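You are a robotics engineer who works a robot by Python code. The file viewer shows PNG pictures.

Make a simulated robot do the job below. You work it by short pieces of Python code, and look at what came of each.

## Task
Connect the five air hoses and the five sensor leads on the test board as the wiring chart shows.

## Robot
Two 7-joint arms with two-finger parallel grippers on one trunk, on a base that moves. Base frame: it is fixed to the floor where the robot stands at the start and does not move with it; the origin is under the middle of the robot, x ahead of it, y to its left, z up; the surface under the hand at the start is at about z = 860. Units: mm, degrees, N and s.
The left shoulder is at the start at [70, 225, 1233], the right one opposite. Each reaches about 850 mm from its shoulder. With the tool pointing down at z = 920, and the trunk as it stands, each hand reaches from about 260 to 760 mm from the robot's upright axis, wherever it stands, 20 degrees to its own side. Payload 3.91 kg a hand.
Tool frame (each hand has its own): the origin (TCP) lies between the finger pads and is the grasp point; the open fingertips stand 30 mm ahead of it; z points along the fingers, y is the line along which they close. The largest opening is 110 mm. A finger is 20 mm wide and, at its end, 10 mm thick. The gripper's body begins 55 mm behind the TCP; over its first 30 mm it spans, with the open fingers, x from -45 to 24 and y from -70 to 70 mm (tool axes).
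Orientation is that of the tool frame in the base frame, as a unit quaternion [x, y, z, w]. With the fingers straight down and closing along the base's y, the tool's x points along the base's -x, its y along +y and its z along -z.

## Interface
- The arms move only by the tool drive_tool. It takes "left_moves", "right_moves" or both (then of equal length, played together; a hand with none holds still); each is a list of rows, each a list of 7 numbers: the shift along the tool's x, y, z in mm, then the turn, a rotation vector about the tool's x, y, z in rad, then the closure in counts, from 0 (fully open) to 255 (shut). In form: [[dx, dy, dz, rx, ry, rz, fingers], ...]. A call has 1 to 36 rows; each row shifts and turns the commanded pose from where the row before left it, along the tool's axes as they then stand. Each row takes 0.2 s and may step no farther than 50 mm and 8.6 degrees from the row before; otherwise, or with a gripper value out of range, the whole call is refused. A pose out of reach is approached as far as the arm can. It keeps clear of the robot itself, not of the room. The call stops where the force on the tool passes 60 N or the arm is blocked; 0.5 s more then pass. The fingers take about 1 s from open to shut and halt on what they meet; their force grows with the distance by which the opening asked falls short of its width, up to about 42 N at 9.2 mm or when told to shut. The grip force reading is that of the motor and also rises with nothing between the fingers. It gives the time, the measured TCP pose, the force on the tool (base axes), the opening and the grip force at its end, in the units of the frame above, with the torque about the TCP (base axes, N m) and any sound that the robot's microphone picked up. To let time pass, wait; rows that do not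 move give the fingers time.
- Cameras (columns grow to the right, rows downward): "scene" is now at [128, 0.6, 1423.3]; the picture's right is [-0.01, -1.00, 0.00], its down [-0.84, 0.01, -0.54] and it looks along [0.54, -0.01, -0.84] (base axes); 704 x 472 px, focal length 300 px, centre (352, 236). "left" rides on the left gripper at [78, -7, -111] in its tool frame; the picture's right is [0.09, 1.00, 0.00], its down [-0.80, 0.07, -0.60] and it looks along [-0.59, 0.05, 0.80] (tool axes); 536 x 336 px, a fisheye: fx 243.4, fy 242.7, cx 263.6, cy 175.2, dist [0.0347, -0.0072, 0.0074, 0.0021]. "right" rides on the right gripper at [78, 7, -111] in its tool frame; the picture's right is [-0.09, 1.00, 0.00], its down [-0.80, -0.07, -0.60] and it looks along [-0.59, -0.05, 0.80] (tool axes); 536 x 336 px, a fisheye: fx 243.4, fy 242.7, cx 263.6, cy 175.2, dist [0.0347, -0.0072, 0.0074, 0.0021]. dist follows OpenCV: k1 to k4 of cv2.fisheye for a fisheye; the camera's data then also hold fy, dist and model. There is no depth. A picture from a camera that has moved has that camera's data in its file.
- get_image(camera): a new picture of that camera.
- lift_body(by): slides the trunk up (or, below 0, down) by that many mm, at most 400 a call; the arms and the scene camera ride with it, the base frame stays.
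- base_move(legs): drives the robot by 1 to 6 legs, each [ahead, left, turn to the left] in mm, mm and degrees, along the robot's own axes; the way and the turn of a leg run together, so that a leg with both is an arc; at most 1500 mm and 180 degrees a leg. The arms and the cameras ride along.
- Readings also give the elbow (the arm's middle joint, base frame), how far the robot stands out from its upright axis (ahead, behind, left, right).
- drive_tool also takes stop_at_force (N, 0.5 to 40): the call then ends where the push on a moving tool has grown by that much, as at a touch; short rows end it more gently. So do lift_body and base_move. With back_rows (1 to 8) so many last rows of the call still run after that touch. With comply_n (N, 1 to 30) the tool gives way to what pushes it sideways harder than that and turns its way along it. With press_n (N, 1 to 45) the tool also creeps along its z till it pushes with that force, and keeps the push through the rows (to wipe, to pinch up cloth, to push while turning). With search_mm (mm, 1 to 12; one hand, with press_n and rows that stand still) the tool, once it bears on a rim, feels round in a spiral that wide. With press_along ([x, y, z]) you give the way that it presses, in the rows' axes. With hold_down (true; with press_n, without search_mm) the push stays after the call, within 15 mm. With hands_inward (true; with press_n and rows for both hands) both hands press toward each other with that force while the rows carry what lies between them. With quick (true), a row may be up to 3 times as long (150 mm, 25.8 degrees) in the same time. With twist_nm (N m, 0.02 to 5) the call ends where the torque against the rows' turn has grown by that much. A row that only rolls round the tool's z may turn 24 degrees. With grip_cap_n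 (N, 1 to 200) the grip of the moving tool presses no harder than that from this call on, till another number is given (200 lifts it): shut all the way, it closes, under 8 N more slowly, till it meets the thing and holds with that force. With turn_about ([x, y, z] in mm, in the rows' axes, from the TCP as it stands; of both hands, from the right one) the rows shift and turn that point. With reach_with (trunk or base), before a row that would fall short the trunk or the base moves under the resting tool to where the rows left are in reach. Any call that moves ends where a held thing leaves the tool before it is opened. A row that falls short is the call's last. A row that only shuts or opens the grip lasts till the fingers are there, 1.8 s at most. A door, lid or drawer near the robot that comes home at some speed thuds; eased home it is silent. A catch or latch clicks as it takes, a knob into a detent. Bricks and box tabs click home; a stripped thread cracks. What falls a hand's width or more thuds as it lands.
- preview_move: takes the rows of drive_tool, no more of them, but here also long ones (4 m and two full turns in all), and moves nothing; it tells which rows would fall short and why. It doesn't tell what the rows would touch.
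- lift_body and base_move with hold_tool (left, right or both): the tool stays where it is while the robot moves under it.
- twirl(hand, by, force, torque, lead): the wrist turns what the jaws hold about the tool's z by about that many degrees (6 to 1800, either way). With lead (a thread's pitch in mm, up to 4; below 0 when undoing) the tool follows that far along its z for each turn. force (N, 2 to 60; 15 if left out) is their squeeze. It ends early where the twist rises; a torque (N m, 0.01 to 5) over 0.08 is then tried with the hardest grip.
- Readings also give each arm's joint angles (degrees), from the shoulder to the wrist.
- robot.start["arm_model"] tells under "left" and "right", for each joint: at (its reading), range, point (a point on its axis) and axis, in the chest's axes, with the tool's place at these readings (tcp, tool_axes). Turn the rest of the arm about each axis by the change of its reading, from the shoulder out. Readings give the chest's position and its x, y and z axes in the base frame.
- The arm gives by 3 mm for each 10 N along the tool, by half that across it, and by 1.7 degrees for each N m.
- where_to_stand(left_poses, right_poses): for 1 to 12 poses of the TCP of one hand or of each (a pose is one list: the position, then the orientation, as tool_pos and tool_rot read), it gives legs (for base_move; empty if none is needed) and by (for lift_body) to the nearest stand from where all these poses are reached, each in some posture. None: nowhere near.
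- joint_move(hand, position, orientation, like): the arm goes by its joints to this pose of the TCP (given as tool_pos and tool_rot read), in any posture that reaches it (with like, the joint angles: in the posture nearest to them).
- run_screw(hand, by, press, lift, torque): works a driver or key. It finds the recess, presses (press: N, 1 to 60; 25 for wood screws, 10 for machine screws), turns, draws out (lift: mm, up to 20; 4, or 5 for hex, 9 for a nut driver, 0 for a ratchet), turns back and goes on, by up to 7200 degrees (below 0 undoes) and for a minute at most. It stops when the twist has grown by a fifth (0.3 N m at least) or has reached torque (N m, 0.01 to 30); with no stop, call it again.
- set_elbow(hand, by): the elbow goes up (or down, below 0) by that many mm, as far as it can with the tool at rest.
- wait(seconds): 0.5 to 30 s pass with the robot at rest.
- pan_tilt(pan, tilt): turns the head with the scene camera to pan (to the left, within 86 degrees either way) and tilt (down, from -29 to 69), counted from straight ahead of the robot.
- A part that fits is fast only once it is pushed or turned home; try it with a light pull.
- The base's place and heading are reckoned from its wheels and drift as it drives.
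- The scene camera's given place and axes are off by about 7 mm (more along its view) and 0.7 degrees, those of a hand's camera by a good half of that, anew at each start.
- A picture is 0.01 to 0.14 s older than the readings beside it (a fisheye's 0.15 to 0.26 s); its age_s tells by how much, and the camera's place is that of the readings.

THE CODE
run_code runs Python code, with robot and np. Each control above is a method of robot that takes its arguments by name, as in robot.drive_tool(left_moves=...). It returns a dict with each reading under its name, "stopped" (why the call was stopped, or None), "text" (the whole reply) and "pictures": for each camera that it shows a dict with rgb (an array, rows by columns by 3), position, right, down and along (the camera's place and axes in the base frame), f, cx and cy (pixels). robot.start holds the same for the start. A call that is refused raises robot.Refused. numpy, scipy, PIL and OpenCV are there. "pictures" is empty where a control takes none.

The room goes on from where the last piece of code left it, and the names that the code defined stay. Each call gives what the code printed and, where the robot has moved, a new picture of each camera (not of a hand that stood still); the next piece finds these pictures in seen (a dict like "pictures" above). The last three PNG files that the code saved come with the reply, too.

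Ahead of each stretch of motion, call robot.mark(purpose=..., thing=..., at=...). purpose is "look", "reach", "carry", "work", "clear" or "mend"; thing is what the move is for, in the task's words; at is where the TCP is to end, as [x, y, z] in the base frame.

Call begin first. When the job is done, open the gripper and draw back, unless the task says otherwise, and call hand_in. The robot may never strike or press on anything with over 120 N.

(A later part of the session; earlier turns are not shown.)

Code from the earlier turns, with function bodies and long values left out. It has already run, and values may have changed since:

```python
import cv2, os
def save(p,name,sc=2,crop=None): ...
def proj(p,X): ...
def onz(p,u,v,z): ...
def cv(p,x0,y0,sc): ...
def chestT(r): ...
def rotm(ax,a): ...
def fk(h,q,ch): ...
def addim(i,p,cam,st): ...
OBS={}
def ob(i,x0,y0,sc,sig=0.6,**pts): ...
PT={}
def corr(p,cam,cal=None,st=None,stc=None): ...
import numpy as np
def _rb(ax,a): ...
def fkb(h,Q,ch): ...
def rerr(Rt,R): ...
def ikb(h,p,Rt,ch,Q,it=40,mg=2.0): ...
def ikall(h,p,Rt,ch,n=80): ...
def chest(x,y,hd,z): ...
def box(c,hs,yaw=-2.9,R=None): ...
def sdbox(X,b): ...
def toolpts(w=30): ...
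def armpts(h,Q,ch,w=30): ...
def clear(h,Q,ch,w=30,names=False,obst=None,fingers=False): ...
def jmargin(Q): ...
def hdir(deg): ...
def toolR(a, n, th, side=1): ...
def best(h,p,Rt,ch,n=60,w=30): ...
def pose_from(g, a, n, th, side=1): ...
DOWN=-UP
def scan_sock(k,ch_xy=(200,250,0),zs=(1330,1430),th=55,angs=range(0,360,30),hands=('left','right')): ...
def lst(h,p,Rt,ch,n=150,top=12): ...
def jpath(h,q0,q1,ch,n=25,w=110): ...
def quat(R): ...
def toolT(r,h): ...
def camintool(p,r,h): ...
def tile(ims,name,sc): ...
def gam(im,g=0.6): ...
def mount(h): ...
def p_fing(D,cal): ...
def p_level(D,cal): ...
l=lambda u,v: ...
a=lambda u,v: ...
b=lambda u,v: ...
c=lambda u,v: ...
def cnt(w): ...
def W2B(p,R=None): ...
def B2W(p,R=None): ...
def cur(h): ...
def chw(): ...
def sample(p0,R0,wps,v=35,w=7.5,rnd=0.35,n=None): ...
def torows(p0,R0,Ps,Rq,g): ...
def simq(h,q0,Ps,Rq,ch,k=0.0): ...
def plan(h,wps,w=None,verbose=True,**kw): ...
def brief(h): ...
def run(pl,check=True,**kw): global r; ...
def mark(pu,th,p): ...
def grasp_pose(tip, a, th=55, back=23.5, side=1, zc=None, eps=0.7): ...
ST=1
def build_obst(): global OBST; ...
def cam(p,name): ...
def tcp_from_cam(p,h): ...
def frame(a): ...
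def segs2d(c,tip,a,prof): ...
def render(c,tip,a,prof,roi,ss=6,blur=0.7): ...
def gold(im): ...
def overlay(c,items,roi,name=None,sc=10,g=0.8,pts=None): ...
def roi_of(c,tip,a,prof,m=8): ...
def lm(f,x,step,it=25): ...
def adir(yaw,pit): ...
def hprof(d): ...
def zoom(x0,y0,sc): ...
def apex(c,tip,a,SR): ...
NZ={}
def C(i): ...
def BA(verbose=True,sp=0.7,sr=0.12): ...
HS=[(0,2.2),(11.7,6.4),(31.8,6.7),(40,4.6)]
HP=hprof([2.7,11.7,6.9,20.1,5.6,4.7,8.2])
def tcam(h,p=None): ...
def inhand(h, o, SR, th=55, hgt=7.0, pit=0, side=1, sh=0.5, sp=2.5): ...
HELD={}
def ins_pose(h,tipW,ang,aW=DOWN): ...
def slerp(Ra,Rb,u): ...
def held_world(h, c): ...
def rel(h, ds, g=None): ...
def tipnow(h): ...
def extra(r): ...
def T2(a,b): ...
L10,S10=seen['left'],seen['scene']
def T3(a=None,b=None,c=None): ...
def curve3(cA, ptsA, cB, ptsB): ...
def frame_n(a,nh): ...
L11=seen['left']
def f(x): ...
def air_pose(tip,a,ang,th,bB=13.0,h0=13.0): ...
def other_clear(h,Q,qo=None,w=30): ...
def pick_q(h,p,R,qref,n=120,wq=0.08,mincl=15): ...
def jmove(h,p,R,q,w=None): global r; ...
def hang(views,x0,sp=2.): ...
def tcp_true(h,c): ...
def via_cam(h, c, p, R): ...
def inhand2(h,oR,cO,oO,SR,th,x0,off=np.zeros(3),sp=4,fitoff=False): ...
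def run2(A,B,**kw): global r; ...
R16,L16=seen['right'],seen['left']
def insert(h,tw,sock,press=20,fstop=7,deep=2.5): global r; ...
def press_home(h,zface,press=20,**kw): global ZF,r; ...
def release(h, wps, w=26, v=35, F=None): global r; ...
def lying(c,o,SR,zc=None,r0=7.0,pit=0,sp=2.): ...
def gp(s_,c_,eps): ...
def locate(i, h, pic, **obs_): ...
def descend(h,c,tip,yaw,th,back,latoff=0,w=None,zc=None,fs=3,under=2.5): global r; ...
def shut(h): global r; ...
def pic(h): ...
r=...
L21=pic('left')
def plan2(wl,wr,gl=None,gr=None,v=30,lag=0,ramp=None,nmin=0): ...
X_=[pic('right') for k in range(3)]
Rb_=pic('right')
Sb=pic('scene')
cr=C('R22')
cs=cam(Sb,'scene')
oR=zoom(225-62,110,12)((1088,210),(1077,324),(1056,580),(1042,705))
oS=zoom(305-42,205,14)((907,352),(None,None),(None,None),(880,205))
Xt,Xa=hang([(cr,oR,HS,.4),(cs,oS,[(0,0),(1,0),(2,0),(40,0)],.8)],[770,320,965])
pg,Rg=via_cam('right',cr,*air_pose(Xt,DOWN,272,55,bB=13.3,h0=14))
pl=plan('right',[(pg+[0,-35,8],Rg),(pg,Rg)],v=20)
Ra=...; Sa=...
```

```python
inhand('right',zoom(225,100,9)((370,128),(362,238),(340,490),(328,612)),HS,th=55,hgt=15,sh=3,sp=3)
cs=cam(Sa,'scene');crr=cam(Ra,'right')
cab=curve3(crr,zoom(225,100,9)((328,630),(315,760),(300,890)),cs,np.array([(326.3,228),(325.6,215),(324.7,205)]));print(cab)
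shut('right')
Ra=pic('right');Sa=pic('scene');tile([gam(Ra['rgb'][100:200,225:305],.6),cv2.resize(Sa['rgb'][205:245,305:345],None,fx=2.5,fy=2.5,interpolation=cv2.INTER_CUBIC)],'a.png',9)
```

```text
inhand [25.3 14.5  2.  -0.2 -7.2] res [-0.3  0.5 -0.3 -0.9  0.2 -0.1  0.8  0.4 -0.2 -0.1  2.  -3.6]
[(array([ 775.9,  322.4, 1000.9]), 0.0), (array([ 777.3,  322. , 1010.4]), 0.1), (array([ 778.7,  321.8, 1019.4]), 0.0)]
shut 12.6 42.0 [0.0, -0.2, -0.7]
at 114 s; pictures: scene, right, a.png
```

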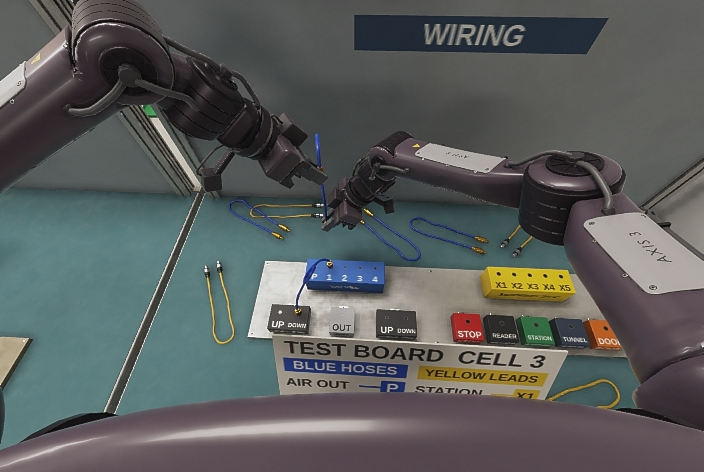

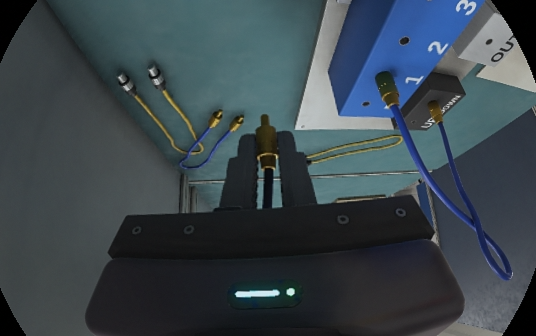

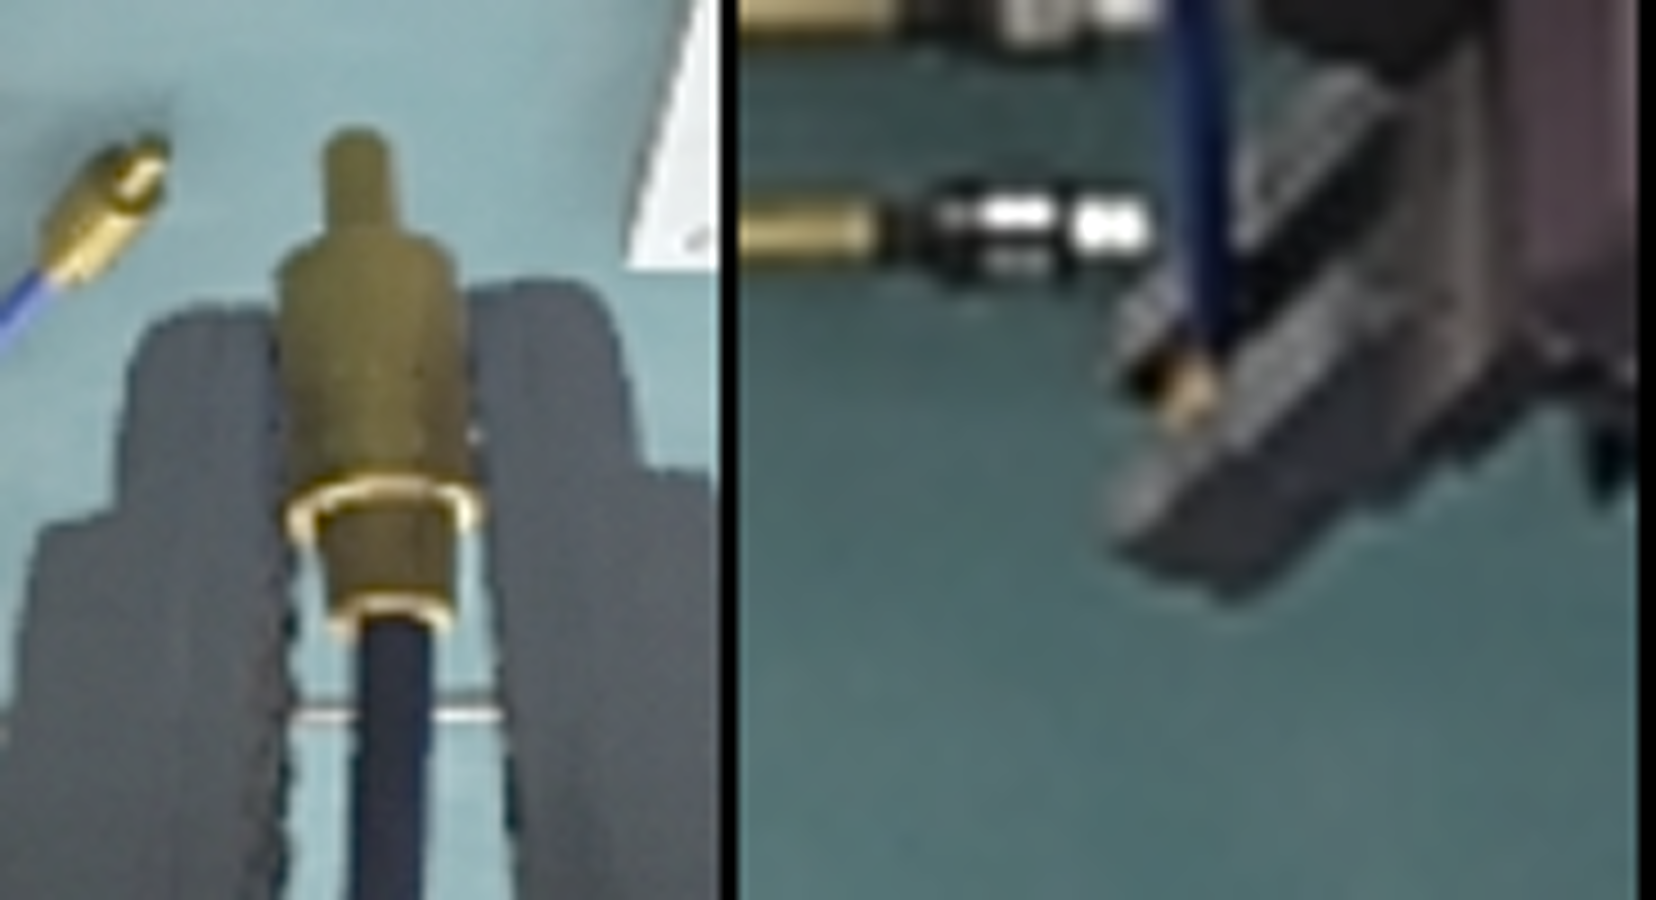

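```python
HELD['right']=inhand('right',zoom(225,100,9)((357,126),(366,228),(384,479),(394,601)),HS,th=55,hgt=14.5,sh=2,pit=-1.5,sp=2.5)
piL,RiL=ins_pose('left',PT['P']+[0,0,7],75);piR,RiR=ins_pose('right',PT['OUT']+[0,0,7],268)
pL,RL=cur('left');pR,RR=cur('right')
A,B=plan2([(np.array([705,410,1130.]),slerp(RL,RiL,.6)),(piL+[5,20,55],RiL),(piL,RiL)],[(np.array([730,235,1040.]),RR),(np.array([600,225,1030.]),RiR),(piR+[0,-10,35],RiR),(piR,RiR)],v=25)
mark('carry','air hose 2 to AIR OUT and P',piR-[0,0,18])
run2(A,B)
Ra,La=pic('right'),pic('left')
save(gam(Ra['rgb'],.7),'a.png',6,(130,0,380,200));save(gam(La['rgb'],.7),'b.png',6,(100,0,380,200))
```

```text
inhand [25.8 14.4 -0.2 -1.   0.4] res [ 0.1  0.1 -0.2 -0.1  0.1 -0.2 -0.1  0.2 -0.1  0.2 -0.2  0.2]
plan 15 rows ok True clear 93 man@14 jm 12 qend [ 61  38 -86  73 -60  16  16]
plan 15 rows ok True clear 56 man@14 jm 33 qend [  60   34 -105  100  -30  -11   53]
between arms 96.0 14
left t 118.0 stop None pos [685.7 369.9 981.7] F [-0.1, -0.3, -0.6] w 12.7 gf 42.1 q [ 61  38 -86  74 -60  16  17] elb [485.8, 648.1, 1312.4] chest z 1430.7 {}
  err [ 0.2 -0.5  0. ]
right t 118.0 stop None pos [562.7 271.3 952.5] F [0.3, 0.5, -0.7] w 12.6 gf 41.6 q [  60   34 -106  100  -30  -11   53] elb [490.4, -128.4, 1296.7] chest z 1430.7 {}
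  err [ 1.2 -1.7 -0.6]
at 118 s; pictures: scene, right, left, a.png, b.png
```

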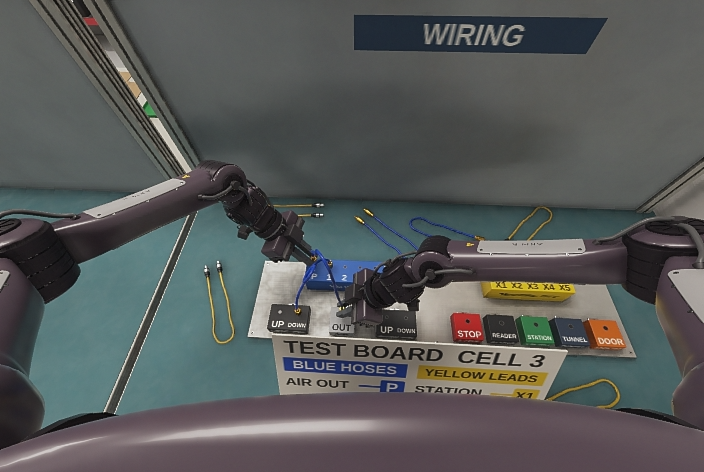

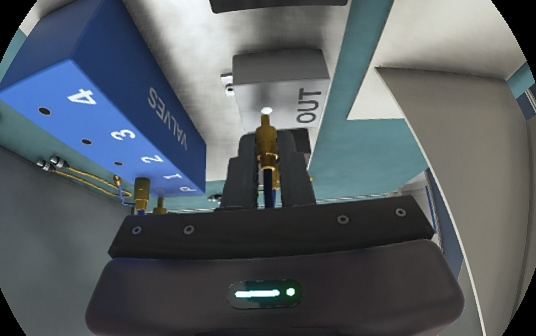

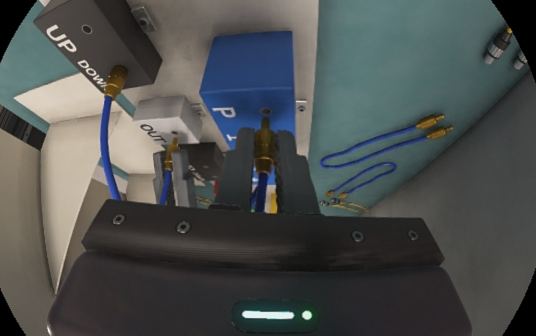

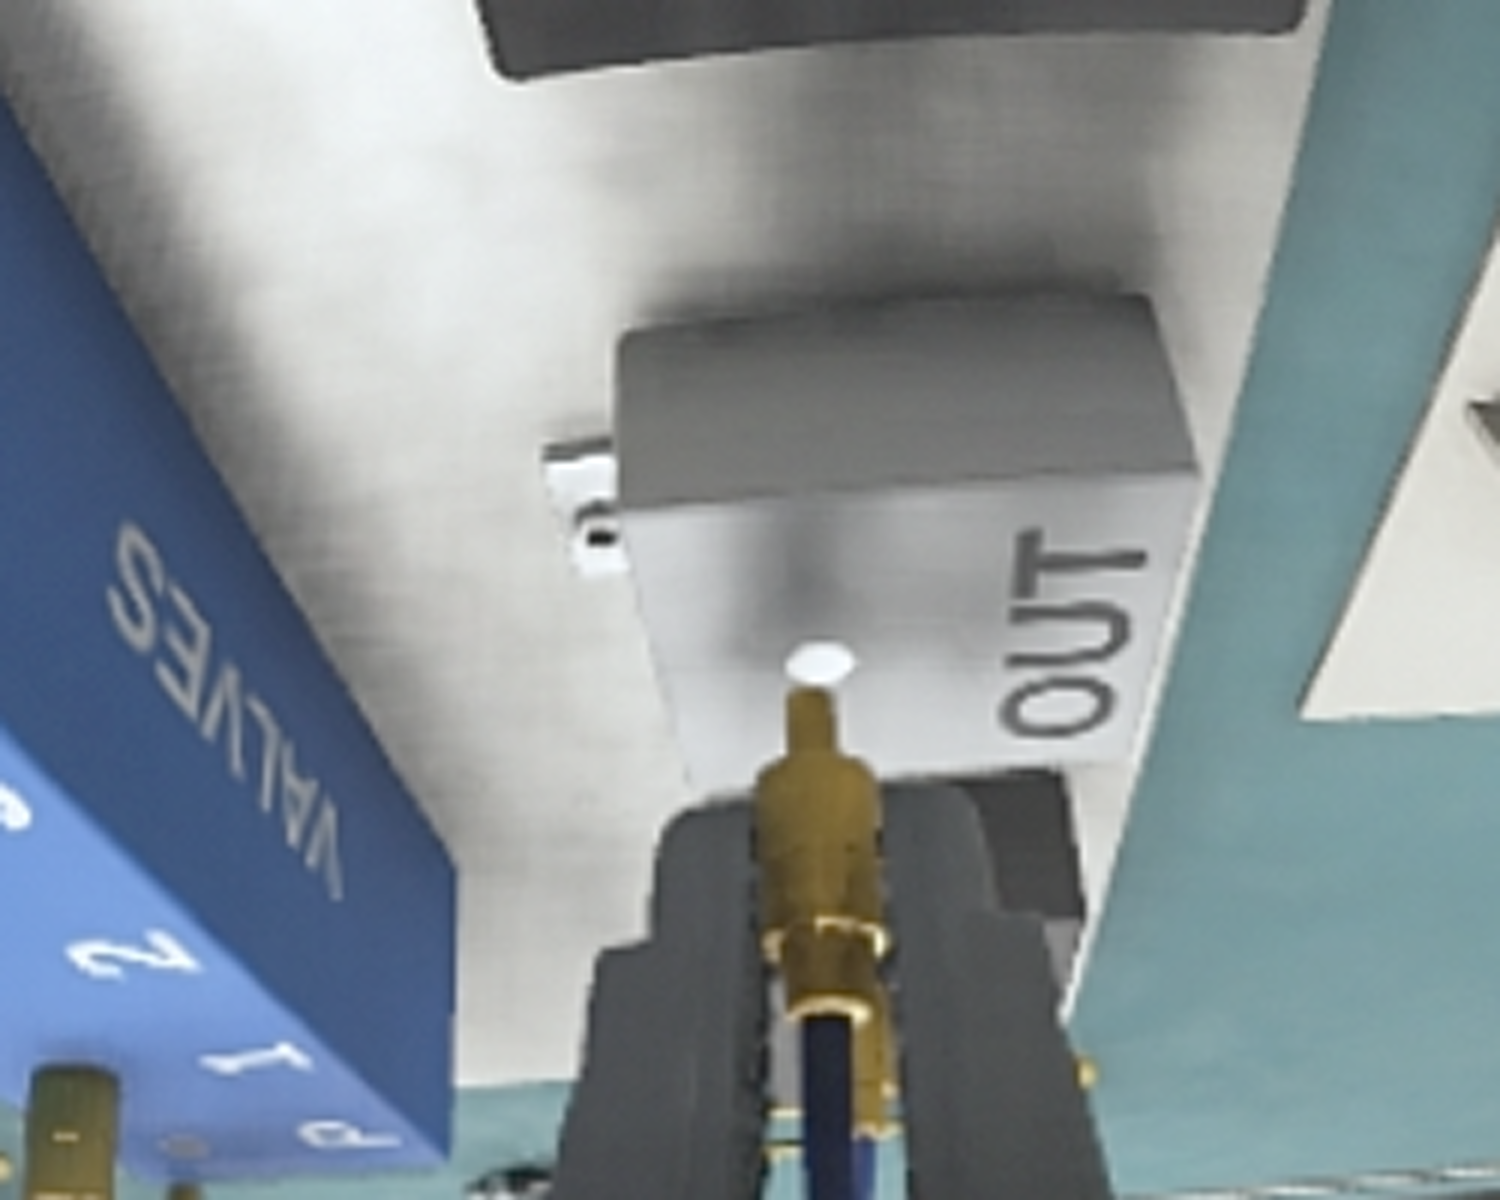

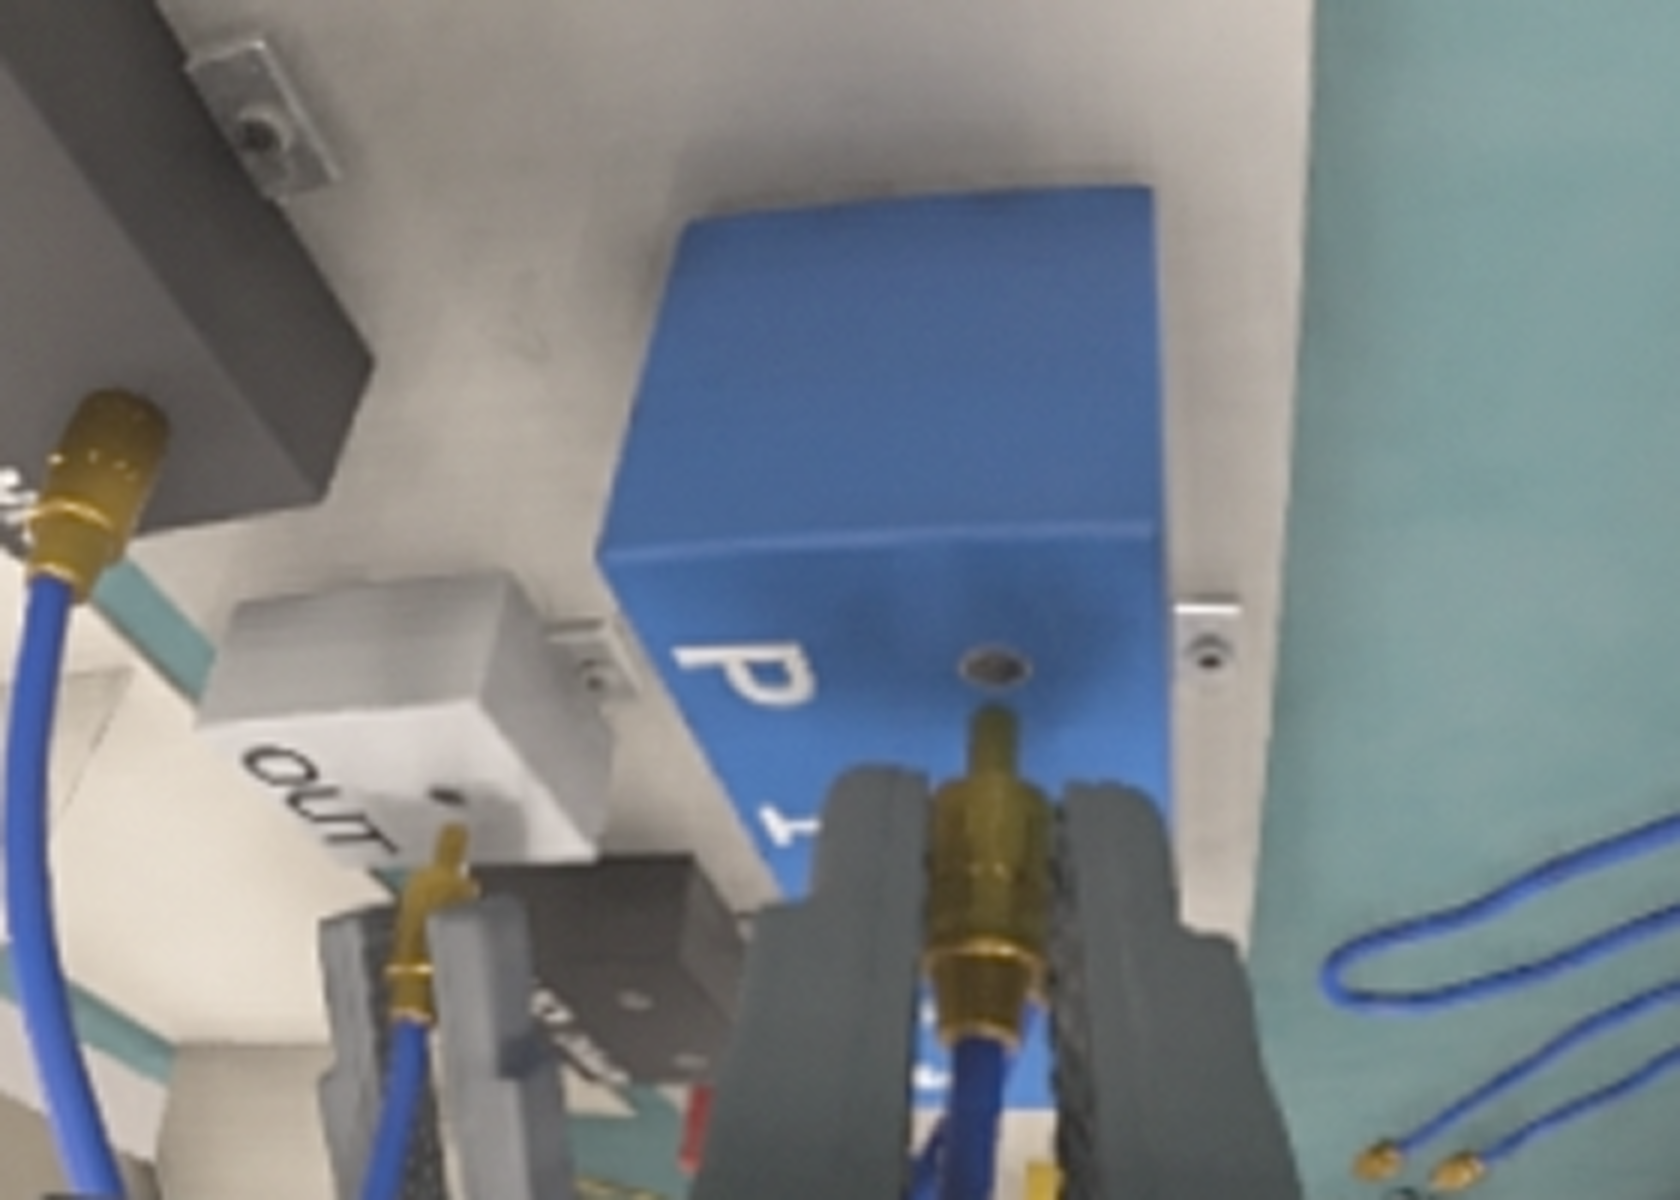

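```python
from scipy.ndimage import map_coordinates
RO=dict.fromkeys(['P','V1','V2','V3','V4','AU','AD','OUT','BU','BD'],4.3)
def snap(c,k,win=6,ro=None):
    # centre of the socket ring near its predicted place, by how well a disc+ring+ground model explains the patch
    ro=ro or RO.get(k,5.8);t=np.linspace(0,2*np.pi,28,endpoint=False);fr=np.array([.25,.5,.68,.9,1.15,1.3,1.5])
    X=PT[k]+(fr[:,None,None]*ro*np.stack([np.cos(t),np.sin(t),0*t],1)[None]);U=proj(c,X.reshape(-1,3));u0=proj(c,PT[k]);im=c['rgb'].astype(float)
    def sc(D):
        P=U[None]+D[:,None];V=np.stack([map_coordinates(im[...,j],[P[...,1],P[...,0]],order=1,mode='nearest') for j in range(3)],-1).reshape(len(D),len(fr),len(t),3)
        m=V.mean(2);within=((V-m[:,:,None])**2).mean((1,2,3));between=m.var(1).mean(-1);return between/(within+12)
    g=np.arange(-win,win+.01,.5);D=np.stack(np.meshgrid(g,g),-1).reshape(-1,2);d=D[sc(D).argmax()]
    g=np.arange(-.5,.51,.1);D=d+np.stack(np.meshgrid(g,g),-1).reshape(-1,2);s_=sc(D);return u0+D[s_.argmax()],s_.max()
def addview(i,p,h,keys,win=6,thr=.8,sig=.3):
    addim(i,p,h,ST);c=C(i);out=[]
    for k in keys:
        u,q=snap(c,k,win);out.append('%s %s q%.1f'%(k,np.round(u-proj(c,PT[k]),1).tolist(),q))
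        if q>thr: OBS[(i,k)]=(u[0],u[1],sig)
    print(i,'; '.join(out))
addview('R23',Ra,'right',['V4','V3','V2','OUT'],8);addview('L23',La,'left',['AU','P','OUT','BU'],8)
print(zoom(130,0,6)((821,663),(185,1146)),OBS[('R23','OUT')],zoom(100,0,6)((995,667),(446,796)),OBS.get(('L23','P')),OBS.get(('L23','OUT')))
ob('R23',130,0,6,OUT=(821,663),P=(185,1146),scO=(601,538),sig=.3);ob('L23',100,0,6,P=(995,667),OUT=(446,796),BU=(635,999),scM=(1209,660),scO=(595,683),sig=.3);ob('R22',280,0,7,scM=(279,188),sig=.4)
BA(sp=1.2,sr=0.2)
twR,awR=held_world('right',C('R23'));twL,awL=held_world('left',C('L23'));print(twR-PT['OUT'],awR.round(3).tolist(),twL-PT['P'],awL.round(3).tolist())
tile([overlay(C('R23'),[(twR,awR,HP)],(245,100,290,180),sc=10,pts=[PT['OUT']]),overlay(C('L23'),[(twR,awR,HP)],(155,122,195,180),sc=14,pts=[PT['OUT']]),overlay(C('L23'),[(twL,awL,HP)],(245,100,290,180),sc=10,pts=[PT['P']])],'a.png',1)
```

```text
R23 V4 [0.6, 4.8] q53.0; V3 [0.2, 3.6] q38.8; V2 [0.2, 2.9] q21.9; OUT [-0.4, 3.6] q7.7
L23 AU [0.9, 1.1] q14.0; P [1.7, 1.6] q5.8; OUT [1.0, 1.2] q6.8; BU [0.2, 0.9] q3.4
[[266.4 110.1]
 [160.4 190.6]] (np.float64(266.4647467719193), np.float64(110.24691071348428), 0.3) [[265.4 110.8]
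 [173.9 132.2]] (np.float64(265.9272886390038), np.float64(111.10131359104493), 0.3) (np.float64(174.62273362919342), np.float64(132.54944612975055), 0.3)
scene [-4.77, -0.71, 3.61, -0.19, -0.58, -0.02] sd [1.83, 1.88, 1.49, 0.18, 0.17, 0.16]
left [0.05, 0.01, 5.82, -0.12, -0.13, 0.08] sd [0.36, 0.35, 0.52, 0.1, 0.1, 0.1]
right [-2.2, 0.01, -3.31, 0.16, -0.04, 0.39] sd [0.47, 0.42, 0.62, 0.12, 0.13, 0.11]
{0: [-0.99, 0.56, 0.08], 1: [0.0, 0.0, 0.0]} nz rms [0.44, 0.59, 0.76, 0.07, 0.1, 0.08]
L16 rms 0.25 [-0.07, 0.79, -1.76, -0.04, -0.2, -0.07] []
R22 rms 0.15 [0.9, 0.48, 0.09, 0.09, -0.01, 0.07] []
R23 rms 0.05 [0.37, -1.38, -0.75, 0.07, -0.03, 0.04] []
L23 rms 0.09 [-0.7, -0.41, -0.41, 0.02, 0.01, 0.01] []
sd AD [0.5 0.7 0.7]
[ 1.5 -3.3  6.6] [0.001, 0.006, -1.0] [0.9 1.8 7.7] [-0.001, 0.006, -1.0]
at 118 s; pictures: a.png
```

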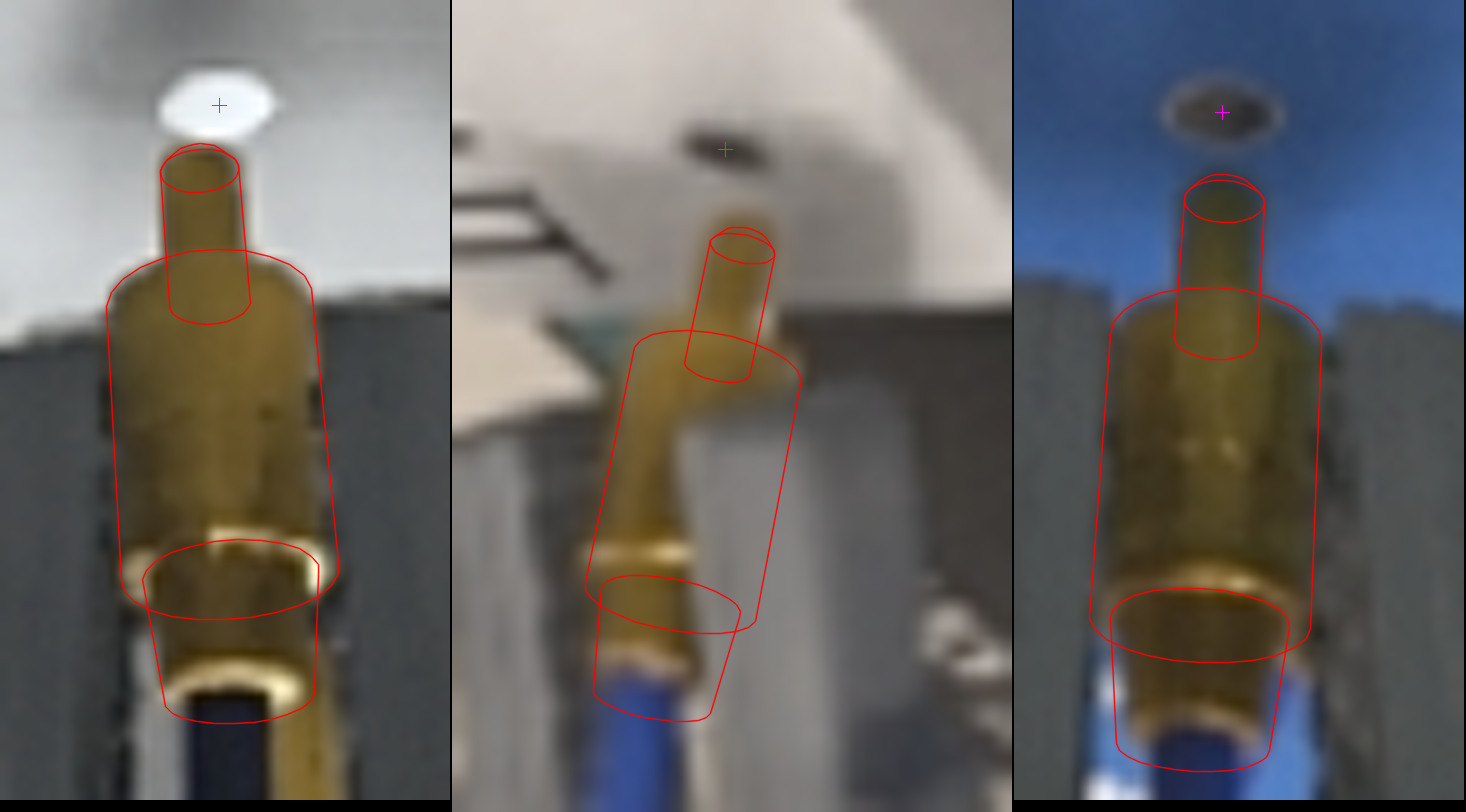

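```python
mark('work','push air hose 2 into AIR OUT',cur('right')[0]+[-1.5,2.2,-17])
zfR=cur('right')[0][2]-5.9;zfL=cur('left')[0][2]-7.7
okR=insert('right',twR+[0,1.1,-.7],PT['OUT']);FR=r['right_ft_force']
if okR and r.get('heard'):
    pR,RR=cur('right');mark('clear','air hose 2 in AIR OUT',[590,130,1060])
    run(release('right',[(np.array([590,130,1060.]),RR)],w=28))
    La=pic('left');addview('L24',La,'left',['AU','P','BU','BD'],6);BA(False,sp=1.2,sr=.2)
    twL,awL=held_world('left',C('L24'));print(twL-PT['P'])
    mark('work','push air hose 2 into P',cur('left')[0]+[-1,-2,-19])
    okL=insert('left',twL,PT['P'])
```

```text
depth 7.8 [0.1, -0.2, -0.6] None stopped in row 10 (r
pressed depth 11.5 [-1.8, -5.6, 17.9] HEARD snap None
plan 8 rows ok True clear 49 man@0 jm 29 qend [  73   61 -101  115  -42    4   50]
right t 125.4 stop None pos [ 590.   130.  1059.4] F [-0.1, 0.0, 0.4] w 28.7 gf 0.0 q [  72   62 -100  116  -43    3   50] elb [414.6, -232.8, 1378.6] chest z 1432.7 {}
  err [ 0.   0.  -0.6] rot [-0.9  0.2  0.2]
L24 AU [-0.4, 1.4] q14.3; P [-1.7, 0.7] q16.6; BU [-0.9, 0.2] q2.3; BD [-0.4, 0.0] q1.4
[0.8 1.1 7.5]
depth 5.9 [-0.6, 0.4, -0.8] None stopped in row 11 (l
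pressed depth 11.2 [-3.1, 3.7, 18.8] HEARD snap None
at 130 s; pictures: scene, right, left
```

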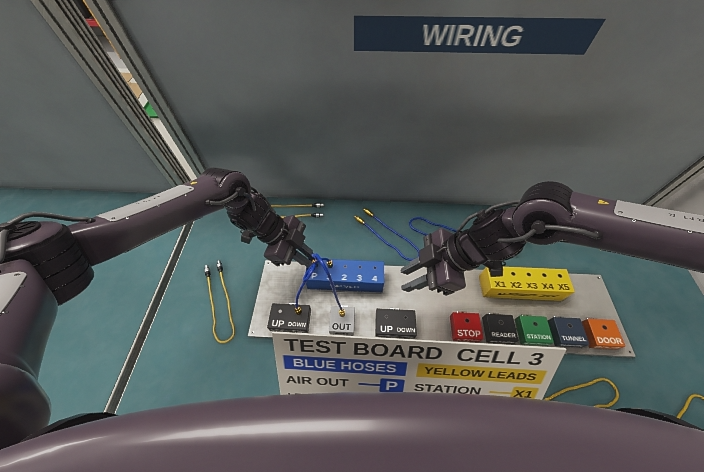

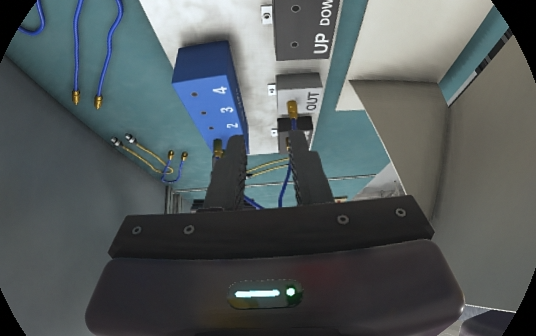

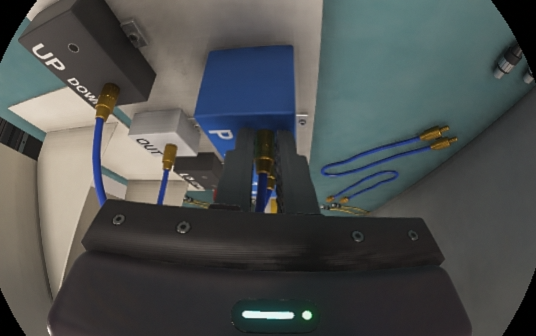

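```python
FL=r['left_ft_force']
def scan_pick(tip,yaw,h,ths=(55,45,35,25),zs=(1230,1330,1430),base=(200,250,0),sides=(1,)):
    for side in sides:
      for th in ths:
        p,Rt=grasp_pose(np.array([*tip,867.]),hdir(yaw),th=th,back=13+20*np.cos(np.radians(th)),side=side);out=[]
        for z in zs:
            b_=best(h,p,Rt,chest(*base,z),50)
            if b_: out.append('%d: %d%s/%d %s'%(z,b_[1],b_[2],b_[3],np.round(b_[0]).astype(int).tolist()))
        print(h,tip,yaw,'side',side,'th',th,' | '.join(out))
cs=C('S2');zs_=zoom(150,185,5)
for k,(tp,tl) in dict(h3a=((703,230),(652,201)),h3b=((668,268),(616,240)),h4a=((1028,157),(1075,191)),h4b=((1071,118),(1117,152))).items():
    A_,B_=[onz(cs,*zs_(x)[0],867) for x in(tp,tl)];print(k,A_,np.degrees(np.arctan2(*(A_-B_)[1::-1])))
zs_=zoom(400,185,4)
for k,(tp,tl) in dict(h5a=((355,227),(303,211)),h5b=((347,270),(293,253)),Ca=((404,248),(440,216)),Cb=((453,285),(488,250))).items():
    A_,B_=[onz(cs,*zs_(x)[0],867) for x in(tp,tl)];print(k,A_,np.degrees(np.arctan2(*(A_-B_)[1::-1])))
scan_pick((805,464),-122,'left',zs=(1130,1230,1330,1430));scan_pick((884,250),46,'right');scan_pick((800,-100),-110,'right')
```

```text
h3a [829.7 445.4 867. ] -122.87837838016243
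h3b [803.  463.3 867. ] -121.00852646815808
h4a [881.4 249.8 867. ] 47.51224137411863
h4b [911.3 222.3 867. ] 45.979397979669194
h5a [ 785.3 -137.3  867. ] -112.21049573689591
h5b [ 749.6 -122.7  867. ] -112.17917025356759
Ca [ 767.2 -168.1  867. ] 128.53789936129897
Cb [ 736.7 -194.5  867. ] 130.1984458769072
left (805, 464) -122 side 1 th 55 
left (805, 464) -122 side 1 th 45 1130: 26wall/6 [85, 20, -140, 17, 27, 105, -105]
left (805, 464) -122 side 1 th 35 1130: 36wall/7 [83, 19, -139, 12, 58, 107, -76] | 1230: 36wall/8 [69, 5, 21, 10, 34, -105, 15]
left (805, 464) -122 side 1 th 25 1130: 43wall/4 [83, 16, -142, 9, 79, 109, -55] | 1230: 43chart/10 [67, 1, 8, 15, 61, -105, -7] | 1330: 43wall/16 [56, 4, 23, 19, -1, -92, 45]
right (884, 250) 46 side 1 th 55 1230: 5chart/4 [96, 21, -142, 79, 11, -4, -70] | 1330: 23table/31 [68, 23, -116, 62, 4, 1, -94] | 1430: 23table/25 [53, 7, -116, 28, 11, 15, -94]
right (884, 250) 46 side 1 th 45 1230: 18chart/4 [100, 17, -142, 77, -1, 2, -64] | 1330: 38table/30 [74, 20, -116, 62, -10, 1, -90] | 1430: 38table/28 [52, 8, -89, 30, -15, 9, -120]
right (884, 250) 46 side 1 th 35 1230: 20chart/9 [100, 14, -137, 72, -15, 9, -64] | 1330: 45chart/35 [75, 16, -111, 56, -26, 3, -92] | 1430: 52table/23 [62, 1, -121, 26, -14, 14, -90]
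right (884, 250) 46 side 1 th 25 1230: 13chart/18 [97, 9, -129, 63, -33, 16, -70] | 1330: 44chart/30 [74, 8, -106, 43, -42, 5, -96] | 1430: 41self/6 [51, -13, 12, 9, 0, -40, 134]
right (800, -100) -110 side 1 th 55 1230: -45chart/13 [77, -10, 130, 16, 38, 89, 156]
right (800, -100) -110 side 1 th 45 1230: -13chart/3 [90, -19, 143, 45, -2, 72, 119]
right (800, -100) -110 side 1 th 35 1230: 5chart/3 [96, -18, 143, 52, 16, 63, 130] | 1330: 31wall/12 [72, -4, 135, 14, 38, 70, 156]
right (800, -100) -110 side 1 th 25 1230: 19chart/2 [101, -15, 145, 58, 25, 54, 132] | 1330: 36wall/10 [81, -9, 136, 36, 36, 53, 148]
at 130 s; pictures: none, as the robot has not moved
```

```python
scan_pick((803,463),-121,'left',ths=(25,20,15,5),zs=(1280,1330,1380,1430),sides=(1,-1))
def pose_ins(sock,ang,th,side=1,dz=-11):
    R=toolR(DOWN,hdir(ang),th,side);A_=np.asarray(sock)+[0,0,dz]-(13+20*np.cos(np.radians(th)))*DOWN-6.5*hdir(ang)
    return A_-R@np.array([-10*side,0,30.]),R
for side in(1,-1):
  for th in(15,25):
    for ang in(90,110):
      out=[]
      for z in(1330,1430):
        b_=best('left',*pose_ins(PT['AU'],ang,th,side),chest(200,250,0,z),50)
        if b_: out.append('%d: %d%s/%d %s'%(z,b_[1],b_[2],b_[3],np.round(b_[0]).astype(int).tolist()))
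      print('AU',side,th,ang,' | '.join(out))
```

```text
left (803, 463) -121 side 1 th 25 1280: 47wall/13 [64, 0, 17, 15, 50, -96, 3] | 1330: 47wall/21 [54, 3, 24, 23, 0, -93, 46]
left (803, 463) -121 side 1 th 20 1280: 51wall/19 [58, 7, 26, 21, -59, -96, 101] | 1330: 43chart/21 [53, -1, 17, 27, 30, -92, 20]
left (803, 463) -121 side 1 th 15 1280: 55wall/17 [55, 6, 23, 27, -67, -95, 109] | 1330: 55wall/25 [51, 6, 16, 27, -47, -88, 92] | 1380: 55wall/23 [48, 1, 16, 26, 1, -84, 48]
left (803, 463) -121 side 1 th 5 1280: 34chart/15 [44, -1, -6, 49, 58, -100, 7] | 1330: 65wall/26 [46, 7, 5, 37, -58, -84, 108] | 1380: 65wall/27 [46, 8, -2, 30, -44, -75, 97] | 1430: 65wall/19 [46, 1, 6, 22, -2, -70, 57]
left (803, 463) -121 side -1 th 25 1280: 56wall/15 [59, 8, 29, 18, -49, -97, -90] | 1330: 56wall/20 [55, 2, 23, 22, 9, -93, -142]
left (803, 463) -121 side -1 th 20 1280: 60wall/18 [58, 7, 26, 21, -59, -95, -79] | 1330: 60wall/22 [50, 4, 22, 28, -29, -92, -107]
left (803, 463) -121 side -1 th 15 1280: 65wall/18 [84, 13, -129, 28, -66, 46, -8] | 1330: 65wall/25 [51, 6, 16, 27, -47, -88, -88] | 1380: 59chart/23 [48, 0, 16, 26, 4, -84, -135]
left (803, 463) -121 side -1 th 5 1280: 75wall/18 [87, 19, -119, 44, -66, 24, -1] | 1330: 54chart/25 [41, 3, 10, 46, -41, -90, -89] | 1380: 71chart/28 [43, 6, 2, 34, -37, -78, -90] | 1430: 66self/19 [46, 1, 6, 22, -3, -70, -123]
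AU 1 15 90 1330: -16table/53 [45, 69, -94, 89, -16, 58, 27] | 1430: -16table/35 [44, 52, -112, 66, 14, 64, 42]
AU 1 15 110 1330: -16table/25 [-22, 44, 0, 95, -58, 31, 5] | 1430: -16table/55 [-2, 53, -42, 77, -29, 47, 10]
AU 1 25 90 1330: 11table/39 [22, 69, -56, 94, -44, 42, 15] | 1430: 11table/44 [45, 58, -102, 76, -13, 51, 25]
AU 1 25 110 1330: 11table/32 [-24, 51, -1, 104, -51, 22, 14] | 1430: 11table/30 [-12, 43, -15, 82, -53, 24, -1]
AU -1 15 90 1330: 26board/9 [73, 63, -138, 89, 23, 57, -128] | 1430: 26board/32 [45, 51, -115, 65, 19, 64, -134]
AU -1 15 110 1330: 22board/28 [8, 75, -62, 101, 1, 42, -143] | 1430: 22board/37 [28, 59, -97, 77, 23, 48, -134]
AU -1 25 90 1330: 42board/23 [66, 71, -115, 97, -14, 47, -148] | 1430: 42board/9 [13, 43, -33, 62, -74, 29, 162]
AU -1 25 110 1330: 39board/32 [36, 80, -91, 107, 1, 31, -140] | 1430: 39board/18 [10, 63, -64, 87, -10, 36, -153]
at 130 s; pictures: none, as the robot has not moved
```

```python
def simpath(h,q0,p0,R0,wps,ch,**kw):
    Ps,Rq=sample(p0,R0,wps,**kw);Q,OK=simq(h,q0,Ps,Rq,ch);cl,nm=clear(h,Q,ch,30,True)
    print('  sim',len(Ps),'ok',OK.all(),'clear %.0f %s@%d'%(cl.min(),nm[cl.argmin()],cl.argmin()),'jm %.0f'%jmargin(Q).min(),np.round(Q[-1]).astype(int));return Q[-1]
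def side_ins(tip,ang,th,side):
    return pose_ins(tip,ang,th,side,dz=0)
p0,R0=cur('left');pw=np.array([740,500,1090.]);
for zt in(1380,1340,1300):
  for th in(15,22):
    ch=chest(200,250,0,zt);print(zt,th)
    pg,Rg=grasp_pose([803,463,867],hdir(-121),th=th,back=13+20*np.cos(np.radians(th)),side=-1)
    q=simpath('left',r['left_joint angles'],p0,R0,[(pw,slerp(R0,Rg,.6))],chw())
    q=simpath('left',q,pw-[0,0,1430-zt],slerp(R0,Rg,.6),[(pg+[0,0,30],Rg),(pg,Rg)],ch)
    ph,Rh=side_ins([715,340,1215],115,th,-1)
    q=simpath('left',q,pg,Rg,[(pg+[-10,0,90],Rg),(np.array([740,480,1130.]),slerp(Rg,Rh,.5)),(ph,Rh)],ch)
    pi,Ri=pose_ins(PT['AU'],95,th,-1)
    q=simpath('left',q,ph,Rh,[(np.array([660,520,1100.]),Ri),(pi+[0,20,60],Ri),(pi,Ri)],ch)
```

```text
1380 15
  sim 7 ok True clear 90 man@0 jm 5 [ 81  41 -93  63 -79  21  -3]
  sim 7 ok False clear 68 wall@5 jm 0 [  68    4 -146    9  -40   62   10]
  sim 23 ok True clear 67 wall@0 jm 0 [  86   76  -99  120   -8   19 -103]
  sim 14 ok True clear 25 board@13 jm 26 [  50   62 -114   82   14   56 -137]
1380 22
  sim 7 ok True clear 90 man@0 jm 4 [ 81  40 -94  58 -80  27  -6]
  sim 7 ok False clear 58 board@5 jm 0 [  67    5 -146    6  -32   71   16]
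  sim 23 ok False clear 52 board@0 jm 0 [ 112   73 -122  120  -10   18  -97]
  sim 14 ok True clear 37 board@13 jm 8 [  67   62 -134   87   19   48 -132]
1340 15
  sim 7 ok True clear 90 man@0 jm 5 [ 81  41 -93  63 -79  21  -3]
  sim 6 ok True clear 65 wall@5 jm 5 [  74    5 -142   14  -52   58    1]
  sim 23 ok True clear 67 wall@0 jm 0 [  73   76  -76  121  -17   19 -100]
  sim 14 ok True clear 25 board@13 jm 24 [  45   70  -98   90   -4   55 -145]
1340 22
  sim 7 ok True clear 90 man@0 jm 4 [ 81  40 -94  58 -80  27  -6]
  sim 6 ok False clear 61 wall@4 jm 0 [  70    4 -146    5  -46   72    4]
  sim 23 ok False clear 62 wall@0 jm 0 [ 105   75 -106  121  -19   19  -95]
  sim 14 ok True clear 37 board@13 jm 18 [  70   70 -128   96    5   47 -138]
1300 15
  sim 7 ok True clear 90 man@0 jm 5 [ 81  41 -93  63 -79  21  -3]
  sim 5 ok True clear 65 wall@4 jm 5 [  79    7 -131   16  -66   51  -11]
  sim 23 ok True clear 67 wall@0 jm 0 [ 89  77 -86 121 -18  20 -94]
  sim 14 ok True clear 25 board@13 jm 23 [  58   75 -111   98    0   53 -141]
1300 22
  sim 7 ok True clear 90 man@0 jm 4 [ 81  40 -94  58 -80  27  -6]
  sim 5 ok True clear 59 wall@4 jm 1 [  77    7 -146   14  -51   70    2]
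  sim 23 ok True clear 60 wall@0 jm 2 [ 96  75 -88 120 -28  20 -92]
  sim 14 ok True clear 37 board@13 jm 24 [  66   77 -115  103   -9   46 -143]
at 130 s; pictures: none, as the robot has not moved
```

```python
tile([gam(L16['rgb'][0:170,370:536],.6),gam(L21['rgb'][0:170,370:536],.6)],'a.png',4.6)
tile([gam(L11['rgb'][80:300,0:170],.6),gam(L10['rgb'][80:300,40:210],.6)],'b.png',4.6)
for x in(820,850,880,910):
    w=robot.where_to_stand(left_poses=[[x,470,900,0,1,0,0]],right_poses=[[x,30,900,0,1,0,0]]);print(x,w['text'].replace('\n',' '))
```

```text
820 legs: [] by: -300.0
850 legs: [] by: -300.0
880 legs: None by: None
910 legs: None by: None
at 130 s; pictures: scene, a.png, b.png
```

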